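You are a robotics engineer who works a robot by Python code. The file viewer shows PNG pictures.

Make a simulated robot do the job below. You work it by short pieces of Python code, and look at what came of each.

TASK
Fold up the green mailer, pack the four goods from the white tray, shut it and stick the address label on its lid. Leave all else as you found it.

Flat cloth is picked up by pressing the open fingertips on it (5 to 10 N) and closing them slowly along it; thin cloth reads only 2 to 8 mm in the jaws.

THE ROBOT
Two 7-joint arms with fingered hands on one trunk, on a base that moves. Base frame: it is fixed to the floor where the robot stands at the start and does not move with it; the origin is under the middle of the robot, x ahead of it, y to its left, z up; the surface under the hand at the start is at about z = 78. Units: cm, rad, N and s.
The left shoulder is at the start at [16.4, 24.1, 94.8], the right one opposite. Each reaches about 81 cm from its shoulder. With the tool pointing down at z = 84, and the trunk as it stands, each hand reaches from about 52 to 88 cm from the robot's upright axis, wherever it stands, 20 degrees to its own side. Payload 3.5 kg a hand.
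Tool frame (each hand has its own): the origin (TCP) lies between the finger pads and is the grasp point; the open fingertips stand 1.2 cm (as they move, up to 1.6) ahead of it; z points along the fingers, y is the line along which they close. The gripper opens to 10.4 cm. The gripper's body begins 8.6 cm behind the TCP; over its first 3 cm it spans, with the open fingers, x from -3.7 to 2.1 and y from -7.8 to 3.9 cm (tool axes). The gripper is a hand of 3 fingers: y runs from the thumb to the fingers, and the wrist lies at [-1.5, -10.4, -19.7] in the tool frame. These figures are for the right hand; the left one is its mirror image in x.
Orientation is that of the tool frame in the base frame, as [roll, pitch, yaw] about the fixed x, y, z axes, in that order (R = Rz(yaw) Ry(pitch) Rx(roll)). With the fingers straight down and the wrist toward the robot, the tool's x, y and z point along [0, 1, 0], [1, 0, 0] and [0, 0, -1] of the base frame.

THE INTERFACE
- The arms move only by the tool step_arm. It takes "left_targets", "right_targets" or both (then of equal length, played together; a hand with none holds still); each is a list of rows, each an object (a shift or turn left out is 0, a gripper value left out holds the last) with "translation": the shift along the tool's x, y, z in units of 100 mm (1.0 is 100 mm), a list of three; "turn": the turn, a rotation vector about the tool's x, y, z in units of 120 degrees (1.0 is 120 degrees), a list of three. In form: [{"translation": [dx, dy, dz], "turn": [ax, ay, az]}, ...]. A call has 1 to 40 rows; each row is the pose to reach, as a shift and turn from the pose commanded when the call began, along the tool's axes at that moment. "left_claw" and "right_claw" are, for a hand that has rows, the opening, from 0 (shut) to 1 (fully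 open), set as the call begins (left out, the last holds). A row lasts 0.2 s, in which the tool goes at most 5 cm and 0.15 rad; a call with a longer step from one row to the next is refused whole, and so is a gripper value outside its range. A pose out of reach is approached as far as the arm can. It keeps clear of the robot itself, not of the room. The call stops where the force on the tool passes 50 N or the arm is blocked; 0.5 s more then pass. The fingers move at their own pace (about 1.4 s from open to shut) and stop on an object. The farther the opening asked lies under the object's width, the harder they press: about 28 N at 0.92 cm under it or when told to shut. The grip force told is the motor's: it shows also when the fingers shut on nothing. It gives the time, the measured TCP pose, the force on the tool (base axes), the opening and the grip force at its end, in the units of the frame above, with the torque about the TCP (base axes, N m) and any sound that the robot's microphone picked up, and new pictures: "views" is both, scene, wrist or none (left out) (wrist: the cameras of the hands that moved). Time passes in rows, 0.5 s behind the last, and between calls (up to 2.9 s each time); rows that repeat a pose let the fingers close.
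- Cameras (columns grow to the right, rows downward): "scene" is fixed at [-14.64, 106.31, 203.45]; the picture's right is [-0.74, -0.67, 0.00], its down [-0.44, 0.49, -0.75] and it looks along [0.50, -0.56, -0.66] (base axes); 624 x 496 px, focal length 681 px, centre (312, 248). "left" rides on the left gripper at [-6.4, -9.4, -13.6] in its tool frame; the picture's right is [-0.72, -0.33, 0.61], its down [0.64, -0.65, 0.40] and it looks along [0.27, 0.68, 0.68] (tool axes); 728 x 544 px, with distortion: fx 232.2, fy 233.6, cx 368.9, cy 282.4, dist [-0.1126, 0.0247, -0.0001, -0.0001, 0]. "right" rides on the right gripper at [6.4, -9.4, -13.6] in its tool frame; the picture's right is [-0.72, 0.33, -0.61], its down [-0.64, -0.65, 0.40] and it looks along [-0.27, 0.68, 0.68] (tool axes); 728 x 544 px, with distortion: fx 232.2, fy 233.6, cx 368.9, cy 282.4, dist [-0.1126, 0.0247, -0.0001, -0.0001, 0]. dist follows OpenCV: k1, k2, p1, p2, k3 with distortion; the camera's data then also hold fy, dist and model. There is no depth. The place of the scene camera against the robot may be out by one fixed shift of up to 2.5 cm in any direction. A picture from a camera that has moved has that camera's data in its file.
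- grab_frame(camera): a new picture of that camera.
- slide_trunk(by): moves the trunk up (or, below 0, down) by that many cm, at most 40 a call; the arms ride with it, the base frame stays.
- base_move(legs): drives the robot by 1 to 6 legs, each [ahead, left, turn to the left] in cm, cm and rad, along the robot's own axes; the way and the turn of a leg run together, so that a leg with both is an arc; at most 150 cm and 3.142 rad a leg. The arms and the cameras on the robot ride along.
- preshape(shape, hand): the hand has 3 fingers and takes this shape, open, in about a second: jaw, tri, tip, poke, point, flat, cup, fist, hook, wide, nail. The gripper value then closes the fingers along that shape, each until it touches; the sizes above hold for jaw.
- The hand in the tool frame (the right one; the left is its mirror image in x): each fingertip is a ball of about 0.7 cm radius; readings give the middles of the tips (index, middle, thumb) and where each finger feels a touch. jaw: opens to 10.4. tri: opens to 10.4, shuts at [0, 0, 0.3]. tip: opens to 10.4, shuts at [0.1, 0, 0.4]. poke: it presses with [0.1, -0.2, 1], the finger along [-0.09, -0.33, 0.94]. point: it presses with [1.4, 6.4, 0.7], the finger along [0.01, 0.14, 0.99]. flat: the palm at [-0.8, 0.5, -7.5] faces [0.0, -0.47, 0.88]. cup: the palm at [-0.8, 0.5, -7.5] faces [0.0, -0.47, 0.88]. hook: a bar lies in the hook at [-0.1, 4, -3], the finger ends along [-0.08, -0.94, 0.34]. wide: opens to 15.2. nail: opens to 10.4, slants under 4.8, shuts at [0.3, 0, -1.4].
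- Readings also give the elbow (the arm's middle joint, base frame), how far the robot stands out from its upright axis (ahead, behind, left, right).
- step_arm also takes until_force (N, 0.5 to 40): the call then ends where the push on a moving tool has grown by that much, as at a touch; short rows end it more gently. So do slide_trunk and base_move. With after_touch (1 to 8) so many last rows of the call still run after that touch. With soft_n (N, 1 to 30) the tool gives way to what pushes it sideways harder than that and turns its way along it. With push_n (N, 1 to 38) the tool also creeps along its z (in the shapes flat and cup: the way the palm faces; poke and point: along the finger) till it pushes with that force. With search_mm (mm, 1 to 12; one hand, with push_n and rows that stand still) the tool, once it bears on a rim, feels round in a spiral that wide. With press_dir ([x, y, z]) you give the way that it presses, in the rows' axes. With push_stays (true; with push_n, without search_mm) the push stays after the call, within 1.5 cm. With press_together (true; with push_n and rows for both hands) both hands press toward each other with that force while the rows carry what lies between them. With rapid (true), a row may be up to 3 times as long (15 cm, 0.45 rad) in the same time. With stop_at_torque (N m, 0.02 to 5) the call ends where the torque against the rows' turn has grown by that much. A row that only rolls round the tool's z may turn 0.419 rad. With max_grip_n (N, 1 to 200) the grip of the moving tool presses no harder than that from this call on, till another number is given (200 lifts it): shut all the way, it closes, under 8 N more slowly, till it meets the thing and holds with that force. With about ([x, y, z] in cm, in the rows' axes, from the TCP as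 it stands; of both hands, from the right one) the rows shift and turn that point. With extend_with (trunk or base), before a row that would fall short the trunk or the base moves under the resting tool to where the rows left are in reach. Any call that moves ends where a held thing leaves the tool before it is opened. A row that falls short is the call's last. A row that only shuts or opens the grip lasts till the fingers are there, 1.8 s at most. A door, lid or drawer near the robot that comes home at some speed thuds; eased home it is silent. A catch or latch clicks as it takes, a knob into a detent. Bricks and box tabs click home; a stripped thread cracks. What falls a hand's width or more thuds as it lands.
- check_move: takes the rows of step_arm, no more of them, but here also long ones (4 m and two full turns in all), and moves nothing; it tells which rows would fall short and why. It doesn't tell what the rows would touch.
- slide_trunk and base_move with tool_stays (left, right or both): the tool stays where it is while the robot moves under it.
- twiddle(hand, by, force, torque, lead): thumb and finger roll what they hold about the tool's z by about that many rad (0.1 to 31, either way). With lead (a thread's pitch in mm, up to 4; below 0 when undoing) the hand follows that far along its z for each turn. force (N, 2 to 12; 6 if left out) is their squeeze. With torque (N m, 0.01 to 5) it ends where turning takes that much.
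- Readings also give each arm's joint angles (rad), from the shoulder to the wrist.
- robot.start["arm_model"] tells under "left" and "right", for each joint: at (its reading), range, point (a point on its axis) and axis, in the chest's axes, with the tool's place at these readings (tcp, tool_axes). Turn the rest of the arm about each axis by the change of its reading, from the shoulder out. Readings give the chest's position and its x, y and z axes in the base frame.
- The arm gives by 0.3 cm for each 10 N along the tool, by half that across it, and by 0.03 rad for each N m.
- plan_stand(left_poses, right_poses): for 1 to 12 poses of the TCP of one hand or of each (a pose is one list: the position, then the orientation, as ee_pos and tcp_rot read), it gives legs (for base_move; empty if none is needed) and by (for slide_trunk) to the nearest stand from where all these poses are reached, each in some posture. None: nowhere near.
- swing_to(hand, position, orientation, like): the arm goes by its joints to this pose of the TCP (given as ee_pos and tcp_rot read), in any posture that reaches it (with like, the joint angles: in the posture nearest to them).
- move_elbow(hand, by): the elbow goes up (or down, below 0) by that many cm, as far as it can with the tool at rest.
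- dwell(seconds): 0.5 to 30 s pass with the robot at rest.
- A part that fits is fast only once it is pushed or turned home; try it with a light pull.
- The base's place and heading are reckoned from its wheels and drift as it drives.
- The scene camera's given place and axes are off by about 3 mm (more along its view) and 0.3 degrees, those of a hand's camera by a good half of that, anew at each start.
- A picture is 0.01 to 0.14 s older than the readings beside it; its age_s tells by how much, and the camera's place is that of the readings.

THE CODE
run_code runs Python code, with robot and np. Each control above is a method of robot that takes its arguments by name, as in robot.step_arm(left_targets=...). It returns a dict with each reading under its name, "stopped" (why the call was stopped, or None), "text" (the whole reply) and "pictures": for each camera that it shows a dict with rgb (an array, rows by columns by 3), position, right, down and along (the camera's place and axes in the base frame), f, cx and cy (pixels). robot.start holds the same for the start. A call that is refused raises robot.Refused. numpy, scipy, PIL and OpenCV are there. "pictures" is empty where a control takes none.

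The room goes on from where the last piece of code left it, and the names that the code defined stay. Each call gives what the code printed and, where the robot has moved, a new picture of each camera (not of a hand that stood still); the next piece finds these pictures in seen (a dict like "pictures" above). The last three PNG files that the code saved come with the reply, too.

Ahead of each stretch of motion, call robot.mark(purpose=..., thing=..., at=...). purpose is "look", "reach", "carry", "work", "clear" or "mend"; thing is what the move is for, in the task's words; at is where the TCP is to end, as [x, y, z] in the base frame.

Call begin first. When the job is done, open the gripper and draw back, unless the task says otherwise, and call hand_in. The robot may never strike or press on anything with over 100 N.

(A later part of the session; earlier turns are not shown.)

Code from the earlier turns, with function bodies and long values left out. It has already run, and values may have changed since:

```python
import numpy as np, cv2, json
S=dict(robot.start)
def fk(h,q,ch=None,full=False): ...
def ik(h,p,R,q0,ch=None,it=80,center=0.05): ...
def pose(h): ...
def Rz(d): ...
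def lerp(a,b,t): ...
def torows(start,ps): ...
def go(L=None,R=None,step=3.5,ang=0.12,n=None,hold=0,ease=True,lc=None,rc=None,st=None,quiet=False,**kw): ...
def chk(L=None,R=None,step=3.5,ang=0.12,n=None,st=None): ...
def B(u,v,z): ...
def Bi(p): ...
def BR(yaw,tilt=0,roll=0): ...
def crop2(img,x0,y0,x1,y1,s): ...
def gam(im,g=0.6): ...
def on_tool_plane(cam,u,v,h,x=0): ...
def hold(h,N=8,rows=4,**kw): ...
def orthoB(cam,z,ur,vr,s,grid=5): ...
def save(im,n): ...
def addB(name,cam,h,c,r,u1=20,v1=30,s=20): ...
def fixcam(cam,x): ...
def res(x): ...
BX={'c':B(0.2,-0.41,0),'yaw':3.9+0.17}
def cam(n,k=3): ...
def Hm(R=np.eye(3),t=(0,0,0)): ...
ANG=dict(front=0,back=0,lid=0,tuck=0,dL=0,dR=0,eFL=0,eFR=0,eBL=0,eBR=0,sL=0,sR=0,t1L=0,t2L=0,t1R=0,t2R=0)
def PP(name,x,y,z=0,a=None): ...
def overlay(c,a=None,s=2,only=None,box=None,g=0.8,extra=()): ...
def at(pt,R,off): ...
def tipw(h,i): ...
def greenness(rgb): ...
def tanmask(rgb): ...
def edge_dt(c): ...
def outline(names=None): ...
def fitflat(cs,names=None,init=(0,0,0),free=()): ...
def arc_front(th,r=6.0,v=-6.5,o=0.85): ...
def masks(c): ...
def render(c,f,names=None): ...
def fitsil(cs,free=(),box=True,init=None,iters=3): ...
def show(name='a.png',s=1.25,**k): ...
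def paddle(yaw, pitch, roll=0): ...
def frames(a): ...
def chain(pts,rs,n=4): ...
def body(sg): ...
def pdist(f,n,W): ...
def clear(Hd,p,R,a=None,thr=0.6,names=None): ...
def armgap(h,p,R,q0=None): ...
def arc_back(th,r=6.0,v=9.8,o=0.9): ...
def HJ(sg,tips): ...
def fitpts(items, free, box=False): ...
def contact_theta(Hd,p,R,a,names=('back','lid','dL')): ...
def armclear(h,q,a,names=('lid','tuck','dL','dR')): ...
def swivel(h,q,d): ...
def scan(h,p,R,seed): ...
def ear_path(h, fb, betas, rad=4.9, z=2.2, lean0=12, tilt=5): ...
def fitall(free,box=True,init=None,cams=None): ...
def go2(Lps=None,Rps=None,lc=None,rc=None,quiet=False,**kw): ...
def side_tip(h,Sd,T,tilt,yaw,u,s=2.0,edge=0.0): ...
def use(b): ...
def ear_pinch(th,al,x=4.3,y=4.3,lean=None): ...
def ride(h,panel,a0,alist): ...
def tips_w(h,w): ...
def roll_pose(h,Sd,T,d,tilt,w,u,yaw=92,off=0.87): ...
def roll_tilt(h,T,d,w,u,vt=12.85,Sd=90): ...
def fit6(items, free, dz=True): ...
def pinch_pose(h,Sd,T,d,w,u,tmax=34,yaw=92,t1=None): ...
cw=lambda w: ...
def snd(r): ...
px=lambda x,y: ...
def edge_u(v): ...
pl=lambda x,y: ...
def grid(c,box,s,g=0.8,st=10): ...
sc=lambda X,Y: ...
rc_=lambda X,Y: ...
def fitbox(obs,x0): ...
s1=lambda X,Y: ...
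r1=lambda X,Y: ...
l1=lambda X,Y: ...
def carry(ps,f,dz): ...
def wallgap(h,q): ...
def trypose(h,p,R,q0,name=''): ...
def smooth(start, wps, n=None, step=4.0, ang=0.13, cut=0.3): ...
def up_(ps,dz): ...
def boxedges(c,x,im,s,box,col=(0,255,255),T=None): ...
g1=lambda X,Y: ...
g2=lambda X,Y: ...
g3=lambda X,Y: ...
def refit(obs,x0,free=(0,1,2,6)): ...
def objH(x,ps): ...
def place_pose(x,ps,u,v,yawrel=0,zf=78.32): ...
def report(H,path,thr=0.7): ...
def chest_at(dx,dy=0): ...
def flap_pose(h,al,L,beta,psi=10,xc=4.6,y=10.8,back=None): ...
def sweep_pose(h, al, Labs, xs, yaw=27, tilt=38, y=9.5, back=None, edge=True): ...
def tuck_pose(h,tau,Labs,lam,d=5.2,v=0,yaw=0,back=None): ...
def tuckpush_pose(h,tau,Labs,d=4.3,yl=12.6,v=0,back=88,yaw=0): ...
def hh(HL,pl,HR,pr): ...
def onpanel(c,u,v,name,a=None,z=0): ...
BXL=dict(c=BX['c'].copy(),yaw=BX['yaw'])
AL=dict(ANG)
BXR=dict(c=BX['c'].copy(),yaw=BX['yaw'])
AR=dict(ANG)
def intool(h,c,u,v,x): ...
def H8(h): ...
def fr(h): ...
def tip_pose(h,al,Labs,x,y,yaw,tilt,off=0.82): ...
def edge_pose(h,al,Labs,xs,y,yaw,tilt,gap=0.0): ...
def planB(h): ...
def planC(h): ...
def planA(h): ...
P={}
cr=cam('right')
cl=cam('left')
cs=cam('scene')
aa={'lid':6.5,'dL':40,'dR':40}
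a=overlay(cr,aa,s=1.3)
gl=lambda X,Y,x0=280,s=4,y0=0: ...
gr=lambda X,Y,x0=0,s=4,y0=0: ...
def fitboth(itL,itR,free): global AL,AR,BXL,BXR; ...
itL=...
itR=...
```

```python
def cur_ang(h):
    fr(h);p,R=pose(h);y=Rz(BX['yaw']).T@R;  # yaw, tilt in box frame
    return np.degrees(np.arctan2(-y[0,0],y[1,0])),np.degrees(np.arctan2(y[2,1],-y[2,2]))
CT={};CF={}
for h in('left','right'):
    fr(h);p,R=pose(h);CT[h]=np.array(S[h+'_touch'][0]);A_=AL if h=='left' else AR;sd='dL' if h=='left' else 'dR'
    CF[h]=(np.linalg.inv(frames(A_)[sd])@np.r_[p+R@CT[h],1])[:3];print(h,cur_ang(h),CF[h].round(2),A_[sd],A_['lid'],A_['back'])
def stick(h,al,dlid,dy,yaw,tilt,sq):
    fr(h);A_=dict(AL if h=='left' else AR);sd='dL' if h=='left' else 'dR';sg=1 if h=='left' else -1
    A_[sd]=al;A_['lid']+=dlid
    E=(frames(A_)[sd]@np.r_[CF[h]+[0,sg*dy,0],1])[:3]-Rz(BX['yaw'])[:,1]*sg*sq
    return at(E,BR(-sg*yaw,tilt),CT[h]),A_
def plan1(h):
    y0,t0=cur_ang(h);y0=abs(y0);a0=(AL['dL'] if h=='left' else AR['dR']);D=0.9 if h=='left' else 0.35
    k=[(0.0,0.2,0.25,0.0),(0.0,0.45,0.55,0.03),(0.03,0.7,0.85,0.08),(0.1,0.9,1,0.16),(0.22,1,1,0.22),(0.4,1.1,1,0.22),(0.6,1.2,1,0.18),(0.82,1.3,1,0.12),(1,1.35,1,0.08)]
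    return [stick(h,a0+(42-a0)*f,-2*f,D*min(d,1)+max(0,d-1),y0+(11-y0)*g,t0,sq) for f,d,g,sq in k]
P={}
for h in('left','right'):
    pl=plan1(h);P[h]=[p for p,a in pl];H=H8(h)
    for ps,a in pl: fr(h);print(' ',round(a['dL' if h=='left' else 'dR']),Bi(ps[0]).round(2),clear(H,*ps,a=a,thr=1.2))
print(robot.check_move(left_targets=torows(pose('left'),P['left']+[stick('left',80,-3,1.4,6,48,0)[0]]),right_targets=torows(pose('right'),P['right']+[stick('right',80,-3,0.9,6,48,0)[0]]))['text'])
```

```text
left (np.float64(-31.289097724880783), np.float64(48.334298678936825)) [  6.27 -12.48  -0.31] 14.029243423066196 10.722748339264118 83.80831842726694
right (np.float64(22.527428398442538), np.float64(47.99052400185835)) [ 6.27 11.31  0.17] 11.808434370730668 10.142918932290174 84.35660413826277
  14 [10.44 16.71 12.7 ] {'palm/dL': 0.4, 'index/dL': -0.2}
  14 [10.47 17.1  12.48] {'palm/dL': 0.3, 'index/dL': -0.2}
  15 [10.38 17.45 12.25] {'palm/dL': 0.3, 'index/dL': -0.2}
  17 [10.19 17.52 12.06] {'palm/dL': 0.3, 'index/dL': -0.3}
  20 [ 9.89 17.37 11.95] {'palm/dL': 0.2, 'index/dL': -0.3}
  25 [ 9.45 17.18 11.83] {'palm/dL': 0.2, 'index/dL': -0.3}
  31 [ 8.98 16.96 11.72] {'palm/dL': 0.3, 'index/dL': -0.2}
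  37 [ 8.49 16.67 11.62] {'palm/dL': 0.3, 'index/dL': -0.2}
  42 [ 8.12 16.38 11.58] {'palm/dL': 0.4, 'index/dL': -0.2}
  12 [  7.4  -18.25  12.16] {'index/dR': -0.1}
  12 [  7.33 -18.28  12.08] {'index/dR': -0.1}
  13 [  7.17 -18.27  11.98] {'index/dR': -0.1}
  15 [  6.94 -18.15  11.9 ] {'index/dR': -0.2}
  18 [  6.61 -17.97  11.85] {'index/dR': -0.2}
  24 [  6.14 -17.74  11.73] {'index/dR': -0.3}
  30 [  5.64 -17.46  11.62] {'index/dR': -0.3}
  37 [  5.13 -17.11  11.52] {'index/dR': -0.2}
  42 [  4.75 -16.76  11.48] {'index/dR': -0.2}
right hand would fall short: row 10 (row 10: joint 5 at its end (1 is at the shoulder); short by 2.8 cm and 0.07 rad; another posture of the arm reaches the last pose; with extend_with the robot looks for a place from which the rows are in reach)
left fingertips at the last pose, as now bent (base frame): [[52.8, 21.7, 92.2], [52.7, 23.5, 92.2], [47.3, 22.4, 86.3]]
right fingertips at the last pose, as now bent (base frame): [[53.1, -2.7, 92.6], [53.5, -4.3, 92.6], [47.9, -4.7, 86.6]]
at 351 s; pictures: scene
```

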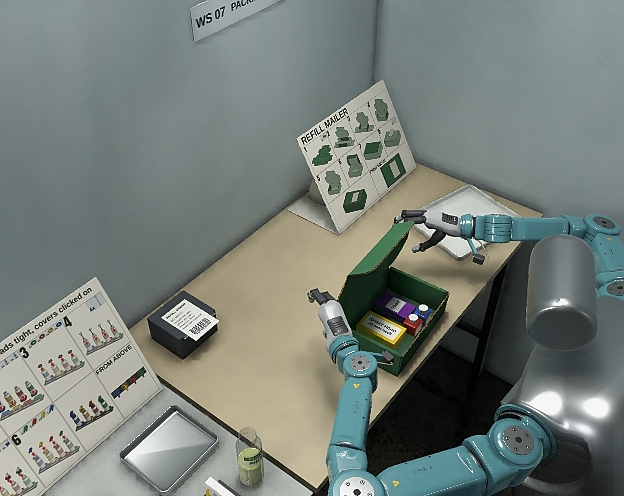

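```python
for tl in(40,33):
    PR=[]
    y0,t0=cur_ang('right');a0=AR['dR']
    k=[(0.0,0.2,0.25,0.0),(0.0,0.45,0.55,0.03),(0.03,0.7,0.85,0.08),(0.1,0.9,1,0.16),(0.22,1,1,0.22),(0.4,1.1,1,0.22),(0.6,1.2,1,0.18),(0.82,1.3,1,0.12),(1,1.35,1,0.08)]
    PR=[stick('right',a0+(42-a0)*f,-2*f,0.35*min(d,1)+max(0,d-1),y0+(11-y0)*g,t0+(tl-t0)*(i+1)/9,sq)[0] for i,(f,d,g,sq) in enumerate(k)]
    ext=[stick('right',al,-3,0.9,yw,tl,0)[0] for al,yw in[(55,9),(68,7),(82,5)]]
    extL=[stick('left',al,-3,1.4,yw,48,0)[0] for al,yw in[(55,9),(68,7),(82,5)]]
    print(tl,robot.check_move(left_targets=torows(pose('left'),P['left']+extL),right_targets=torows(pose('right'),PR+ext))['text'][:300])
    for h,pp in(('left',P['left']+extL),('right',PR+ext)):
        q=np.array(S[h+'_joint angles'])
        for ps in pp: q,ep,er,m=ik(h,*ps,q,center=0.0,it=30)
        print(h,q.round(2),round(ep,2),fk(h,q,None,True)[2][[3,5]].round(0).tolist())
```

```text
40 every row is in reach
left fingertips at the last pose, as now bent (base frame): [[52.7, 21.6, 92.2], [52.7, 23.4, 92.2], [47.2, 22.2, 86.3]]
right fingertips at the last pose, as now bent (base frame): [[52.5, -2.7, 92.1], [52.9, -4.2, 92.2], [46.6, -4.7, 87.0]]
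left [ 2.09  0.8  -1.7   2.45  0.11 -1.68  1.67] 0.0 [[28.0, 51.0, 98.0], [28.0, 23.0, 95.0]]
right [ 1.64  0.82 -1.1   2.4  -2.82  1.39 -1.95] 0.0 [[25.0, -37.0, 89.0], [30.0, -11.0, 98.0]]
33 every row is in reach
left fingertips at the last pose, as now bent (base frame): [[52.7, 21.6, 92.2], [52.7, 23.4, 92.2], [47.2, 22.2, 86.3]]
right fingertips at the last pose, as now bent (base frame): [[52.0, -2.8, 91.8], [52.4, -4.4, 91.8], [45.5, -5.0, 87.5]]
left [ 2.09  0.8  -1.7   2.45  0.11 -1.68  1.67] 0.0 [[28.0, 51.0, 98.0], [28.0, 23.0, 95.0]]
right [ 1.76  0.82 -1.12  2.37 -2.62  1.43 -1.95] 0.0 [[26.0, -37.0, 92.0], [30.0, -10.0, 101.0]]
at 351 s; pictures: scene
```

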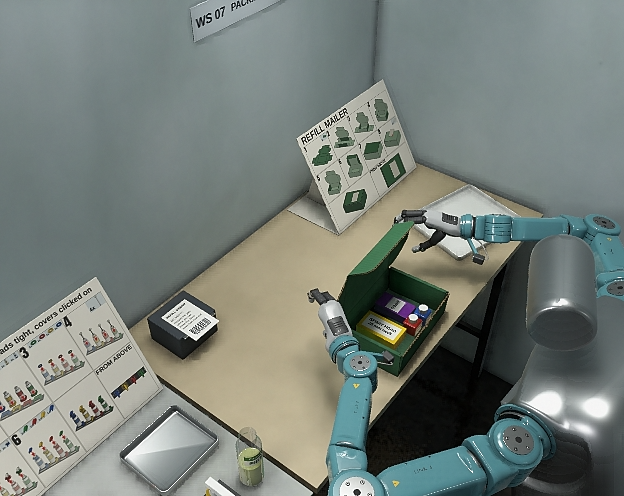

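```python
tl=37
PR=[stick('right',a0+(42-a0)*f,-2*f,0.35*min(d,1)+max(0,d-1),y0+(11-y0)*g,t0+(tl-t0)*(i+1)/9,sq)[0] for i,(f,d,g,sq) in enumerate(k)]
robot.mark(purpose='work',thing='dust flaps of the mailer',at=P['left'][-1][0].round(1).tolist())
r=go2(P['left'],PR)
def look(aa=None,box=(270,170,460,390)):
    global cr,cl,cs
    cr=cam('right');cl=cam('left');cs=cam('scene')
    use(BXR);a=overlay(cr,aa,s=1.3);use(BXL);save(np.hstack([overlay(cl,aa,s=1.3),a]),'lr.png')
    save(overlay(cs,aa,s=6,box=box),'s_box.png')
look({'lid':8.5,'dL':42,'dR':42})
```

```text
t 353.5 stopped: None
  left [51.34, 25.8, 89.93] rot [2.293, 0.003, 1.5] F [-0.7, 2.4, 1.8] T [-0.26, -0.01, -0.16] op 6.78 grip 0.1 elb [22.8, 55.75, 98.11]
     tips [[-0.69, 4.04, 0.41], [1.11, 3.93, 0.38], [0.0, -4.15, 0.36]] q [2.133, 1.012, -1.758, 2.433, 0.07, -1.346, 1.656]
  right [51.51, -7.67, 89.96] rot [2.49, 0.01, 1.909] F [1.2, -2.1, 0.3] T [0.15, 0.06, -0.03] op 6.83 grip 0.2 elb [22.39, -40.46, 91.43]
     tips [[0.65, 4.09, 0.5], [-1.08, 3.97, 0.39], [0.05, -4.08, 0.34]] q [1.702, 0.997, -1.098, 2.297, -2.599, 1.07, -2.079]
   left_touch : [[-1.73, 2.78, -7.84], None, None]
   right_touch : [[1.67, 4.13, -4.81], None, None]
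   left joints allow a turn about the tool's z of : [1.222, -1.222]
   right joints allow a turn about the tool's z of : [5.585, -0.524]
at 354 s; pictures: scene, right, left, lr.png, s_box.png
```

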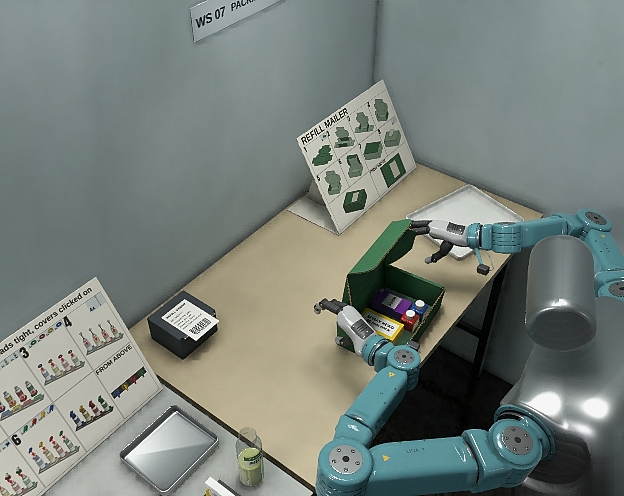

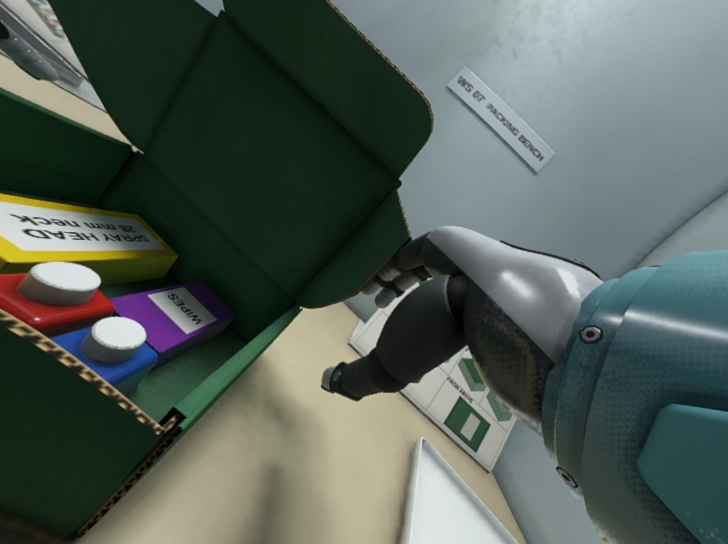

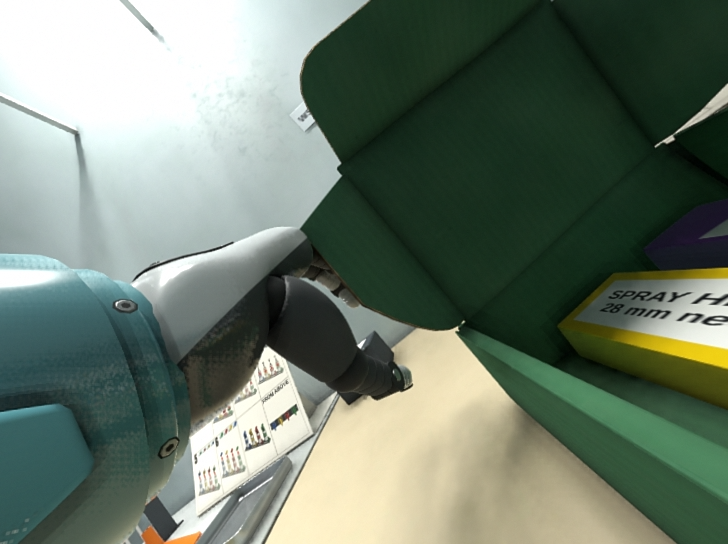

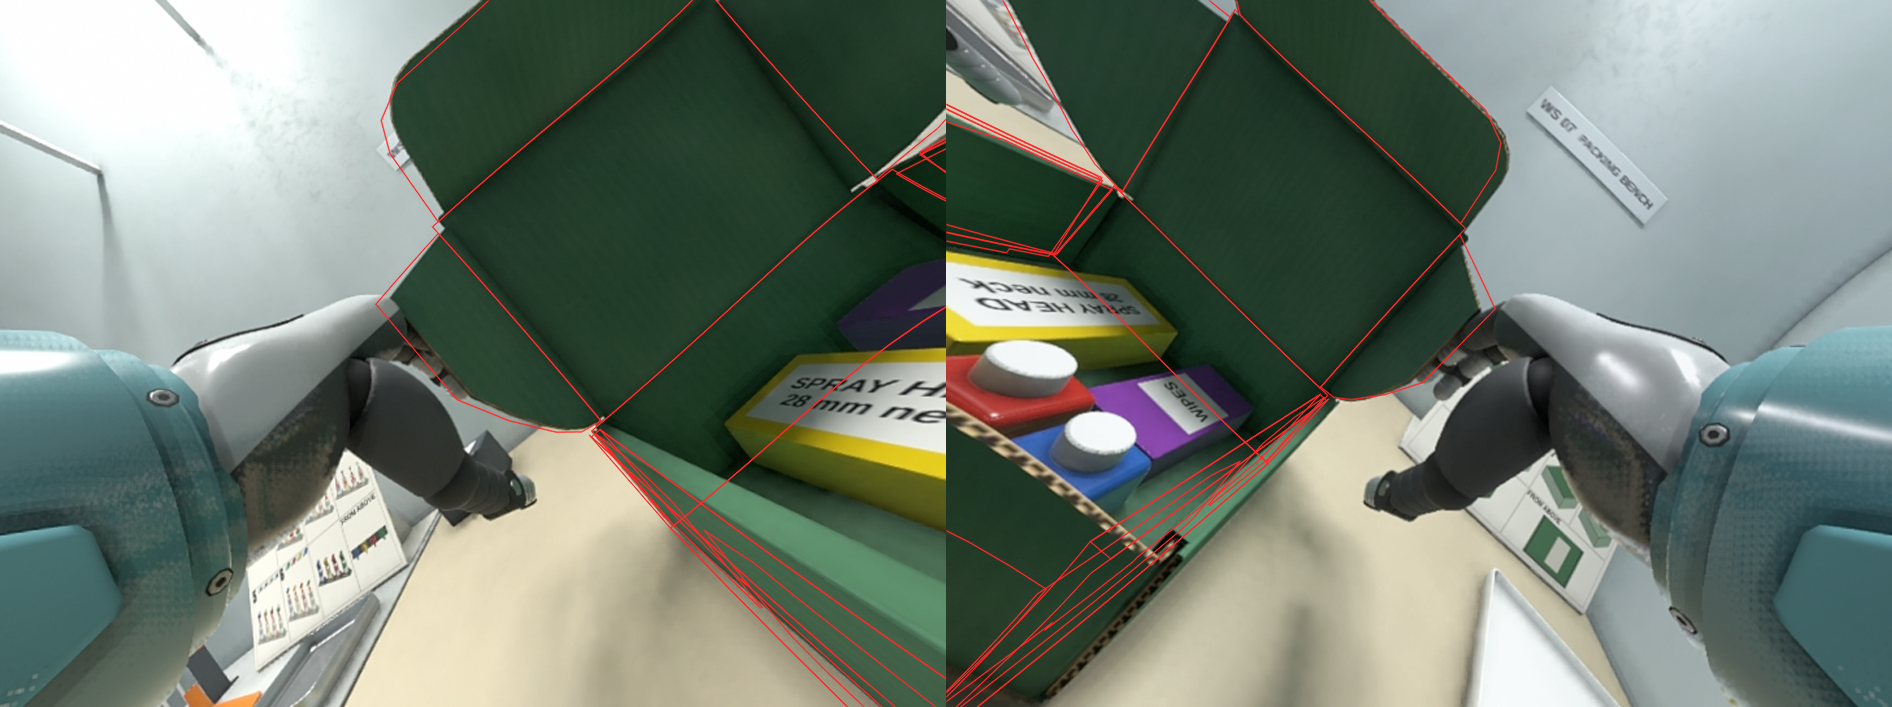

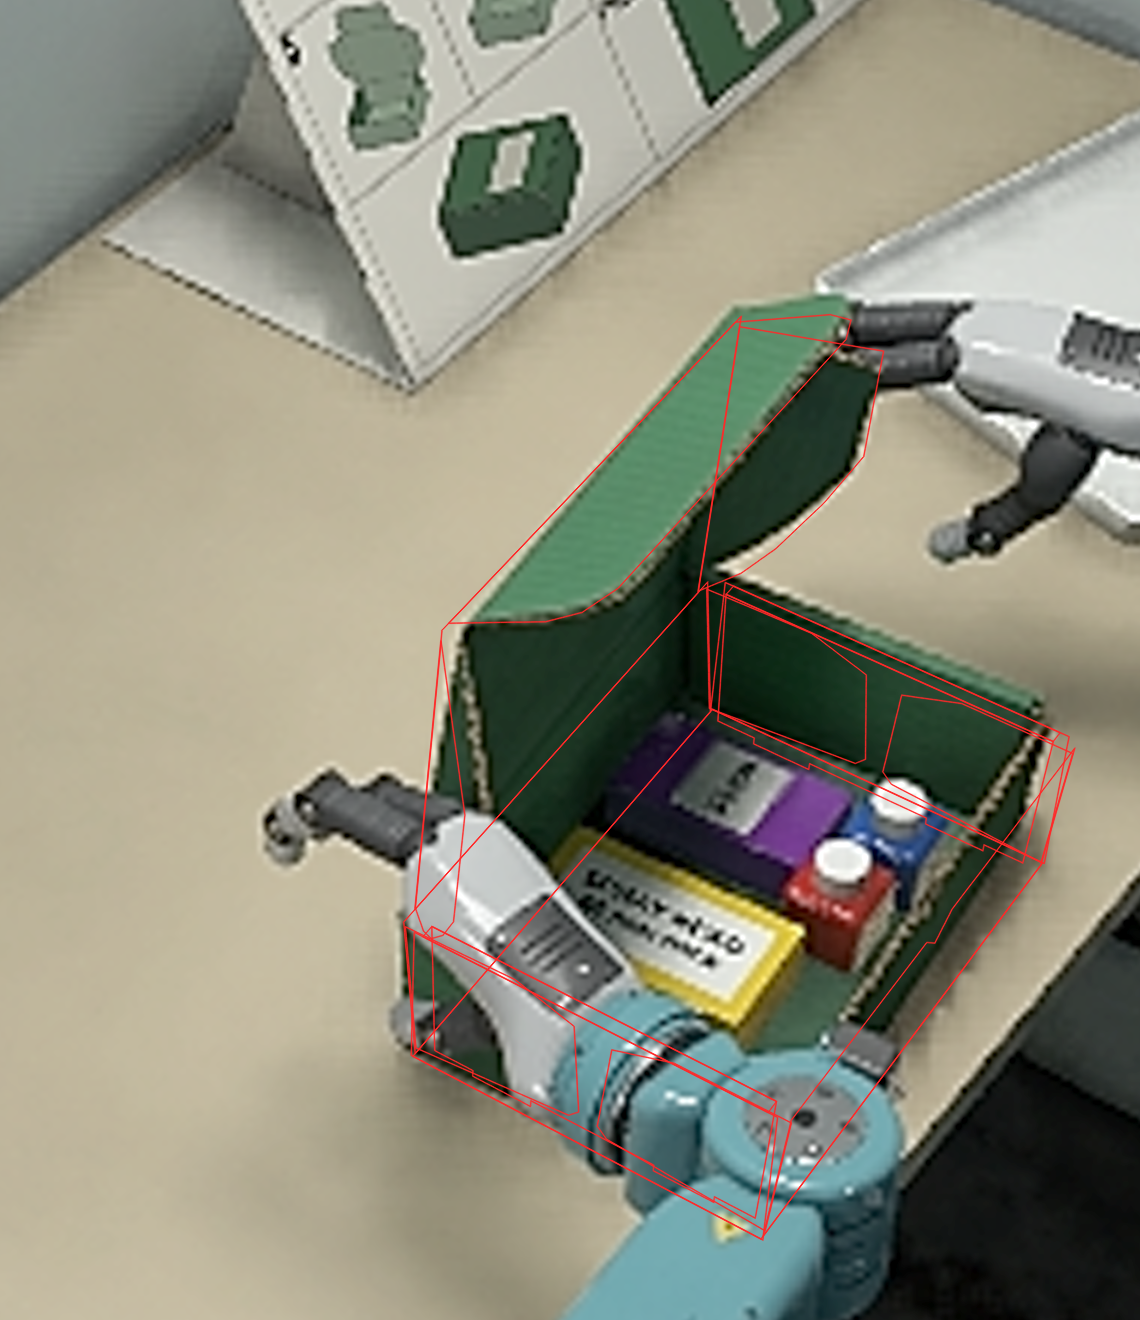

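```python
save(grid(cl,(280,0,728,460),4,g=0.55),'z1.png')
save(grid(cr,(0,0,460,544),3.5,g=0.55),'z2.png')
```

```text
at 354 s; pictures: z1.png, z2.png
```

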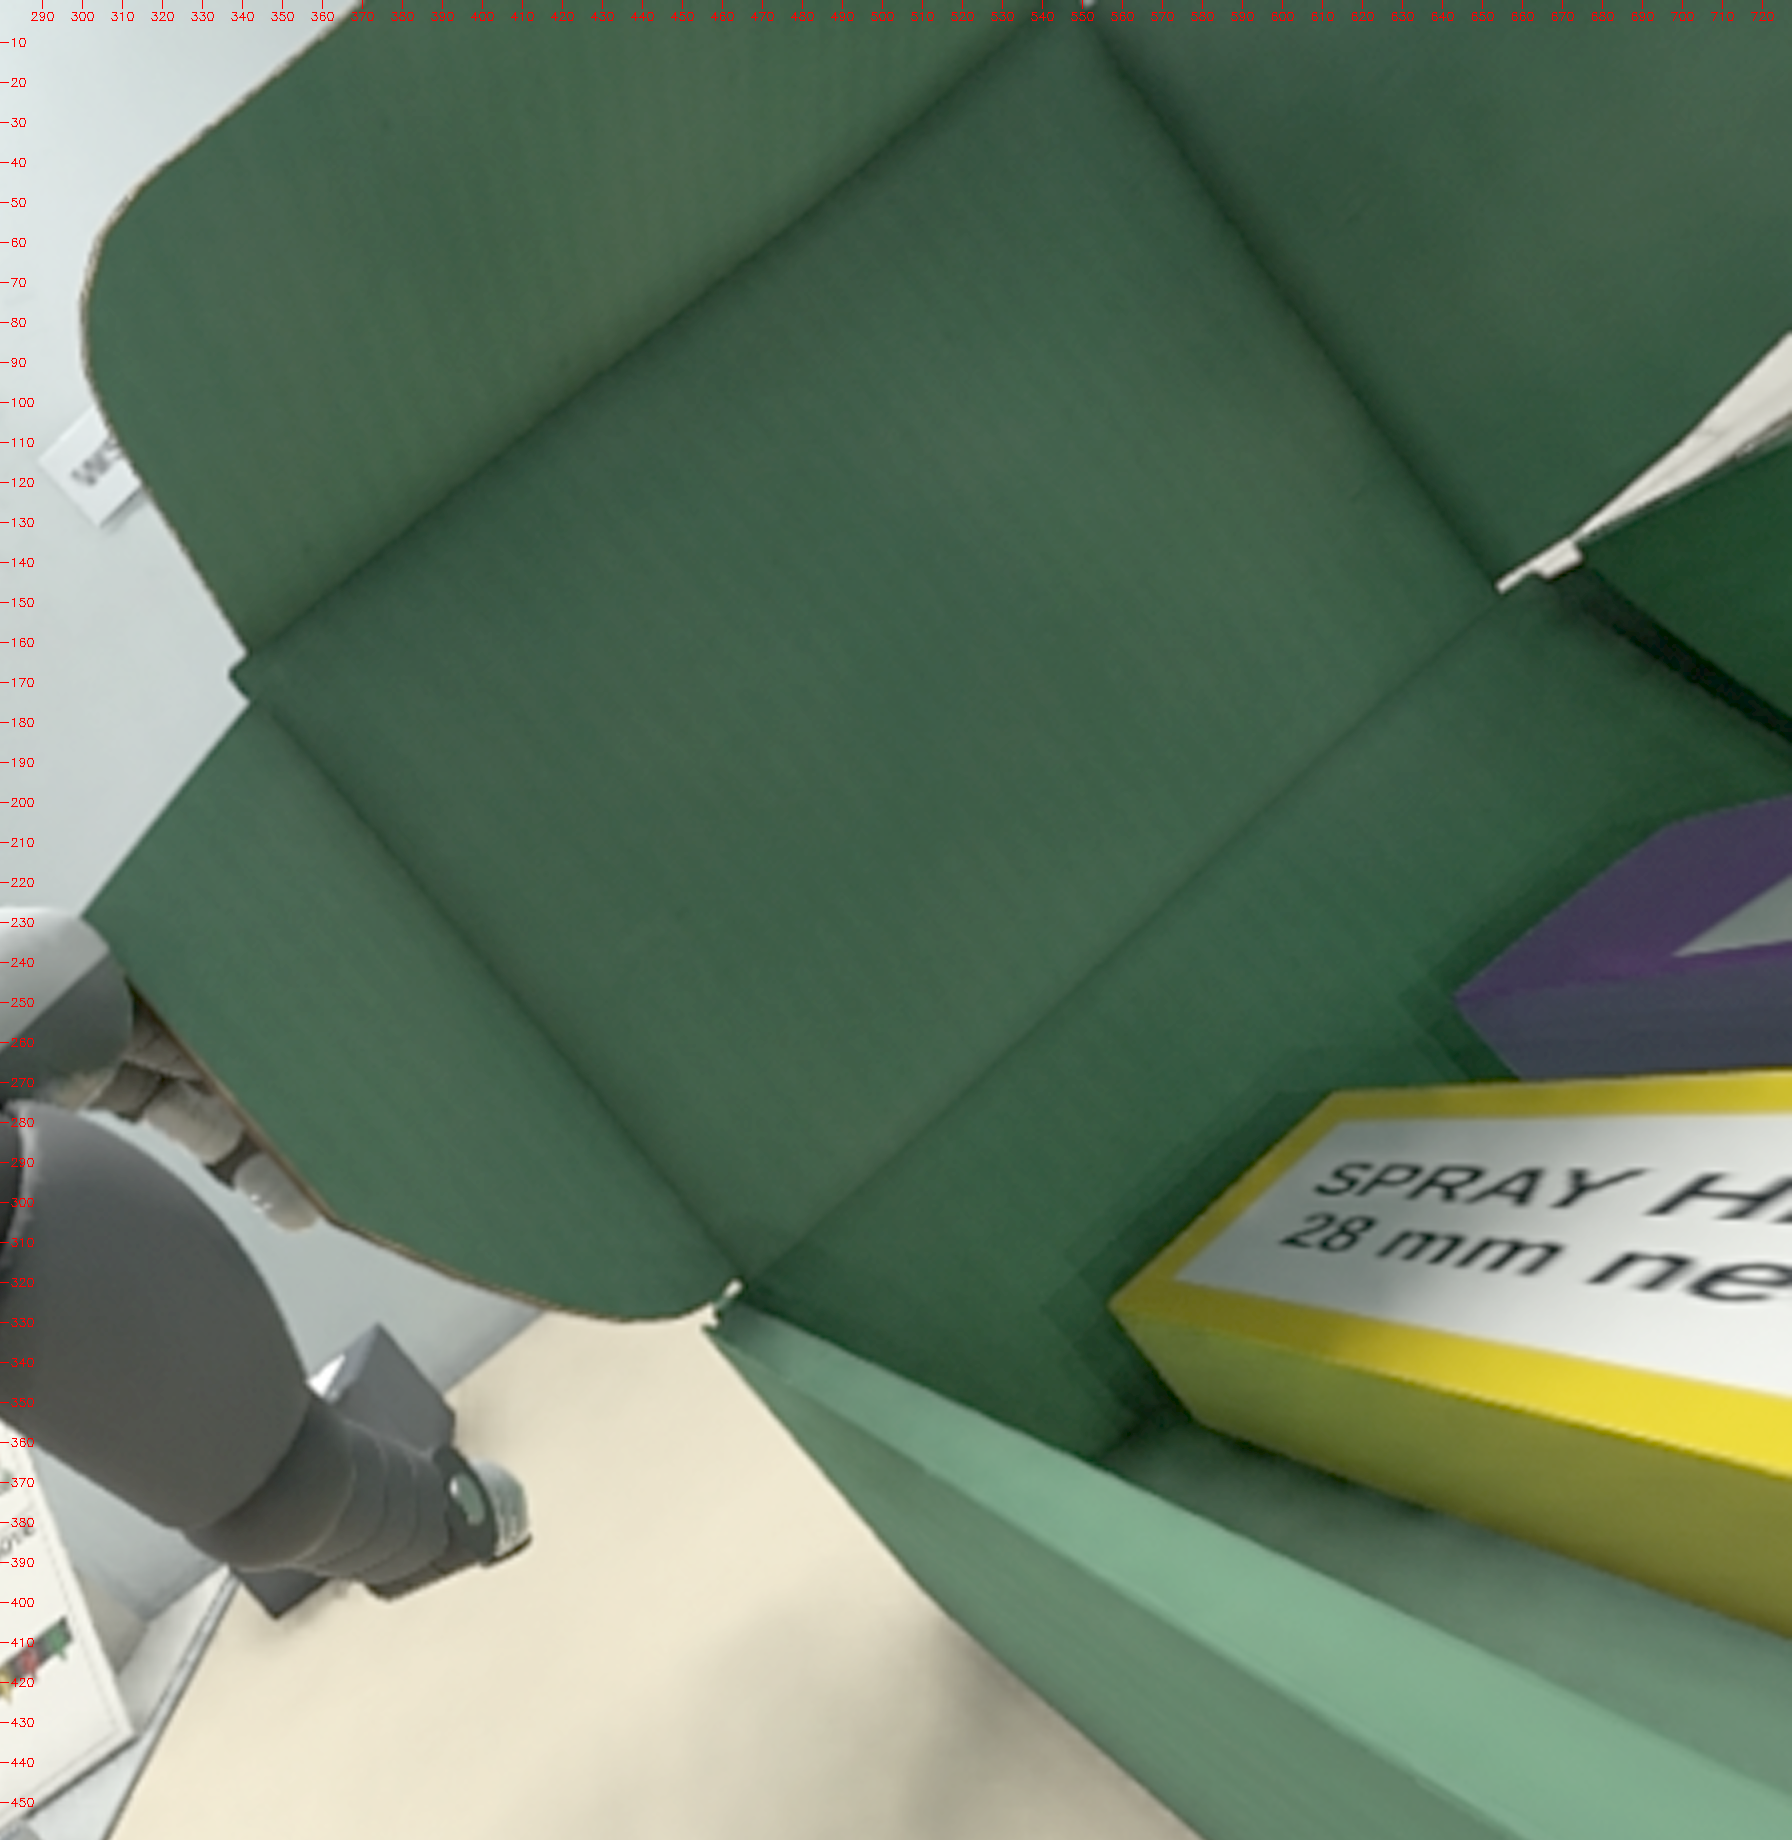

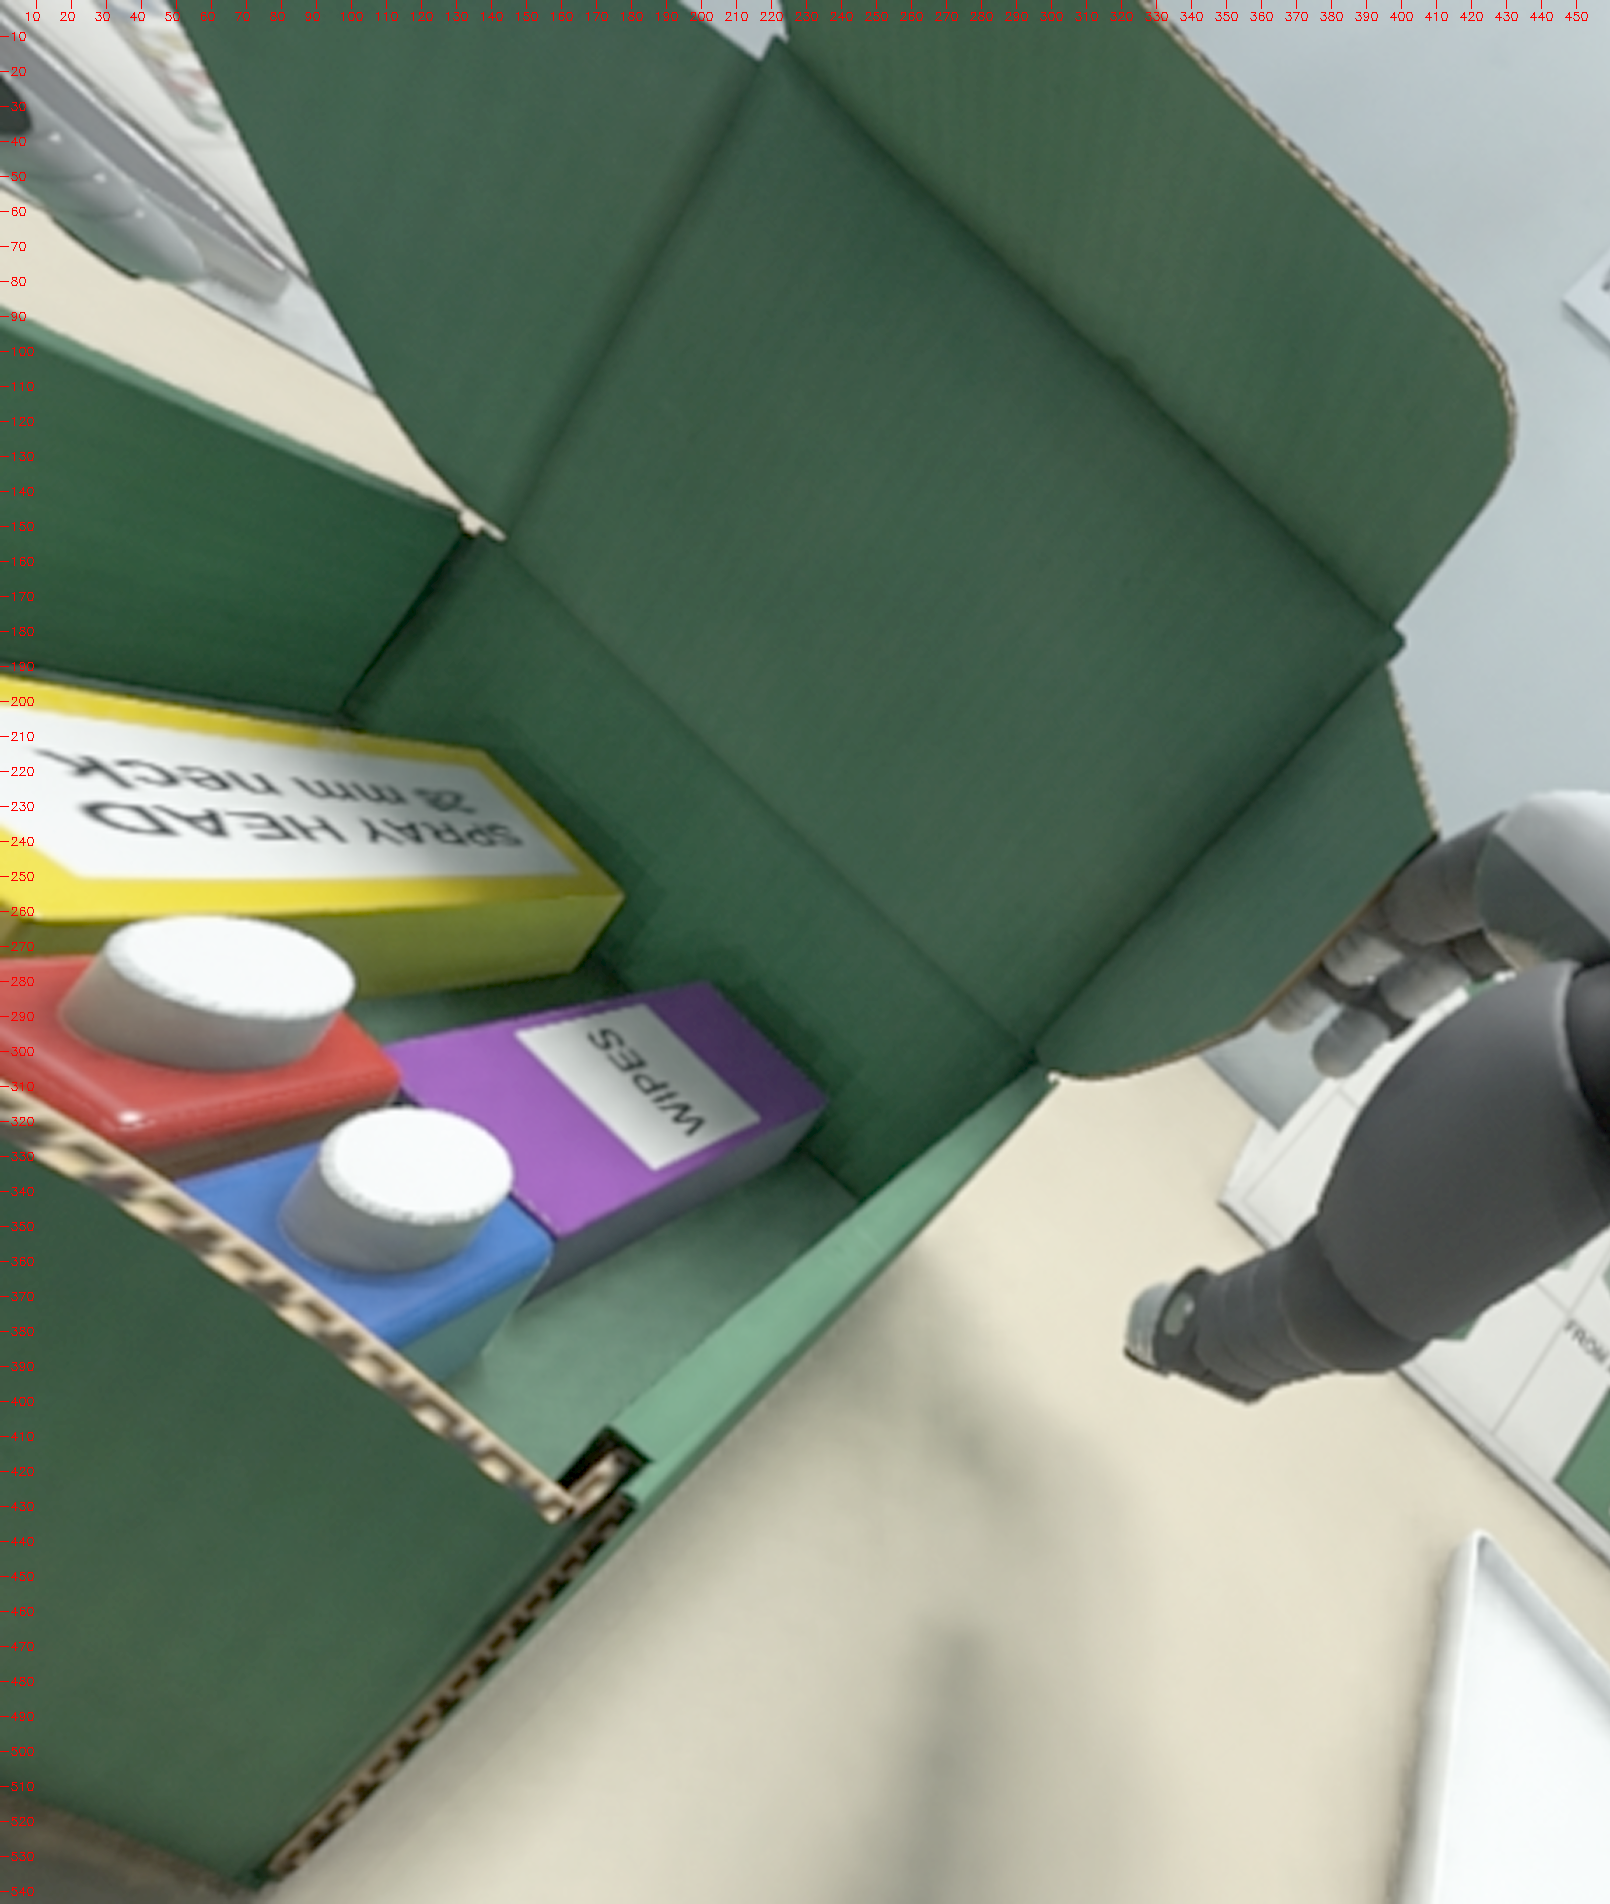

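```python
ANG.update(dL=45,dR=48,lid=10)
g2=lambda X,Y:gr(X,Y,s=3.5)
itL=[(cl,'dL',(6.4,-6.7,0.0),gl(330,1220)),(cl,'dL',(6.4,-12.5,0.0),gl(82,917)),(cl,'lid',(15.4,10.9,0.0),gl(229,675)),(cl,'lid',(0,10.9,0.1),gl(740,1282)),(cl,'lid',(15.4,-10.9,0.1),gl(1083,-8)),(cl,'lid',(0,-10.9,0.1),gl(1498,588)),(cl,'base',(8.0,11.99,-0.15),gl(925,1590)),(cl,'dR',(1.8,0.8,0.12),gl(1680,442))]
itR=[(cr,'dR',(6.4,6.7,0.0),g2(1247,1030)),(cr,'dR',(6.4,12.5,0.0),g2(1437,832)),(cr,'lid',(15.4,-10.9,0.0),g2(1405,640)),(cr,'lid',(15.4,10.9,0.1),g2(775,36)),(cr,'lid',(0,10.9,0.1),g2(503,538)),(cr,'dL',(1.8,-0.8,0.12),g2(422,458)),(cr,'base',(-8.0,-11.9,-0.1),g2(262,1882)),(cr,'sR',(7.4,-8,-0.0),g2(628,1497))]
print(PP('sR',7.4,-8),PP('sR',7.4,8))
itR=itR[:-1]
fitboth(itL,itR,['lid','dL','dR','back'])
for h in('left','right'):
    fr(h);p,R=pose(h);t=S[h+'_touch'][0];w=p+R@np.array(t);F=frames(AL if h=='left' else AR)['dL' if h=='left' else 'dR']
    print(h,'tcp',Bi(p).round(2),'touch',Bi(w).round(2),'on flap',(np.linalg.inv(F)@np.r_[w,1]).round(2),'tip',Bi(tipw(h,0)).round(2))
use(BXR);a=overlay(cr,AR,s=1.3);use(BXL);save(np.hstack([overlay(cl,AL,s=1.3),a]),'lr.png')
save(overlay(cs,s=6,box=(270,170,460,390)),'s_box.png')
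```

```text
[38.94 -4.16 85.69] [54.82 -2.21 85.69]
{'lid': np.float64(4.1), 'dL': np.float64(41.9), 'dR': np.float64(52.7), 'back': np.float64(91.3)} [47.34  8.21 78.26] 9.0 rms 2.5
[ 1.3 -0.4 -1.3  0.7  1.1  1.1  2.1  0.1 -5.4 -3.8  5.3 -0.9  0.8 -0.9 -2.6  3.4 -0.3]
{'lid': np.float64(10.3), 'dL': np.float64(37.8), 'dR': np.float64(56.2), 'back': np.float64(85.2)} [46.8   7.8  78.26] 10.6 rms 1.3
[ 0.3 -1.3  1.1 -0.4 -1.   0.2  0.2 -1.2 -2.6  0.5  1.6  3.1 -0.1 -0.1 -0.4]
left tcp [ 6.7  16.75 11.67] touch [ 2.37 16.   18.95] on flap [  6.63 -12.17  -0.24   1.  ] tip [ 9.45 15.41 14.43]
right tcp [  1.78 -16.07  11.7 ] touch [  1.88 -14.31  18.01] on flap [ 6.53 11.38  0.28  1.  ] tip [  5.19 -14.87  13.77]
at 354 s; pictures: lr.png, s_box.png
```

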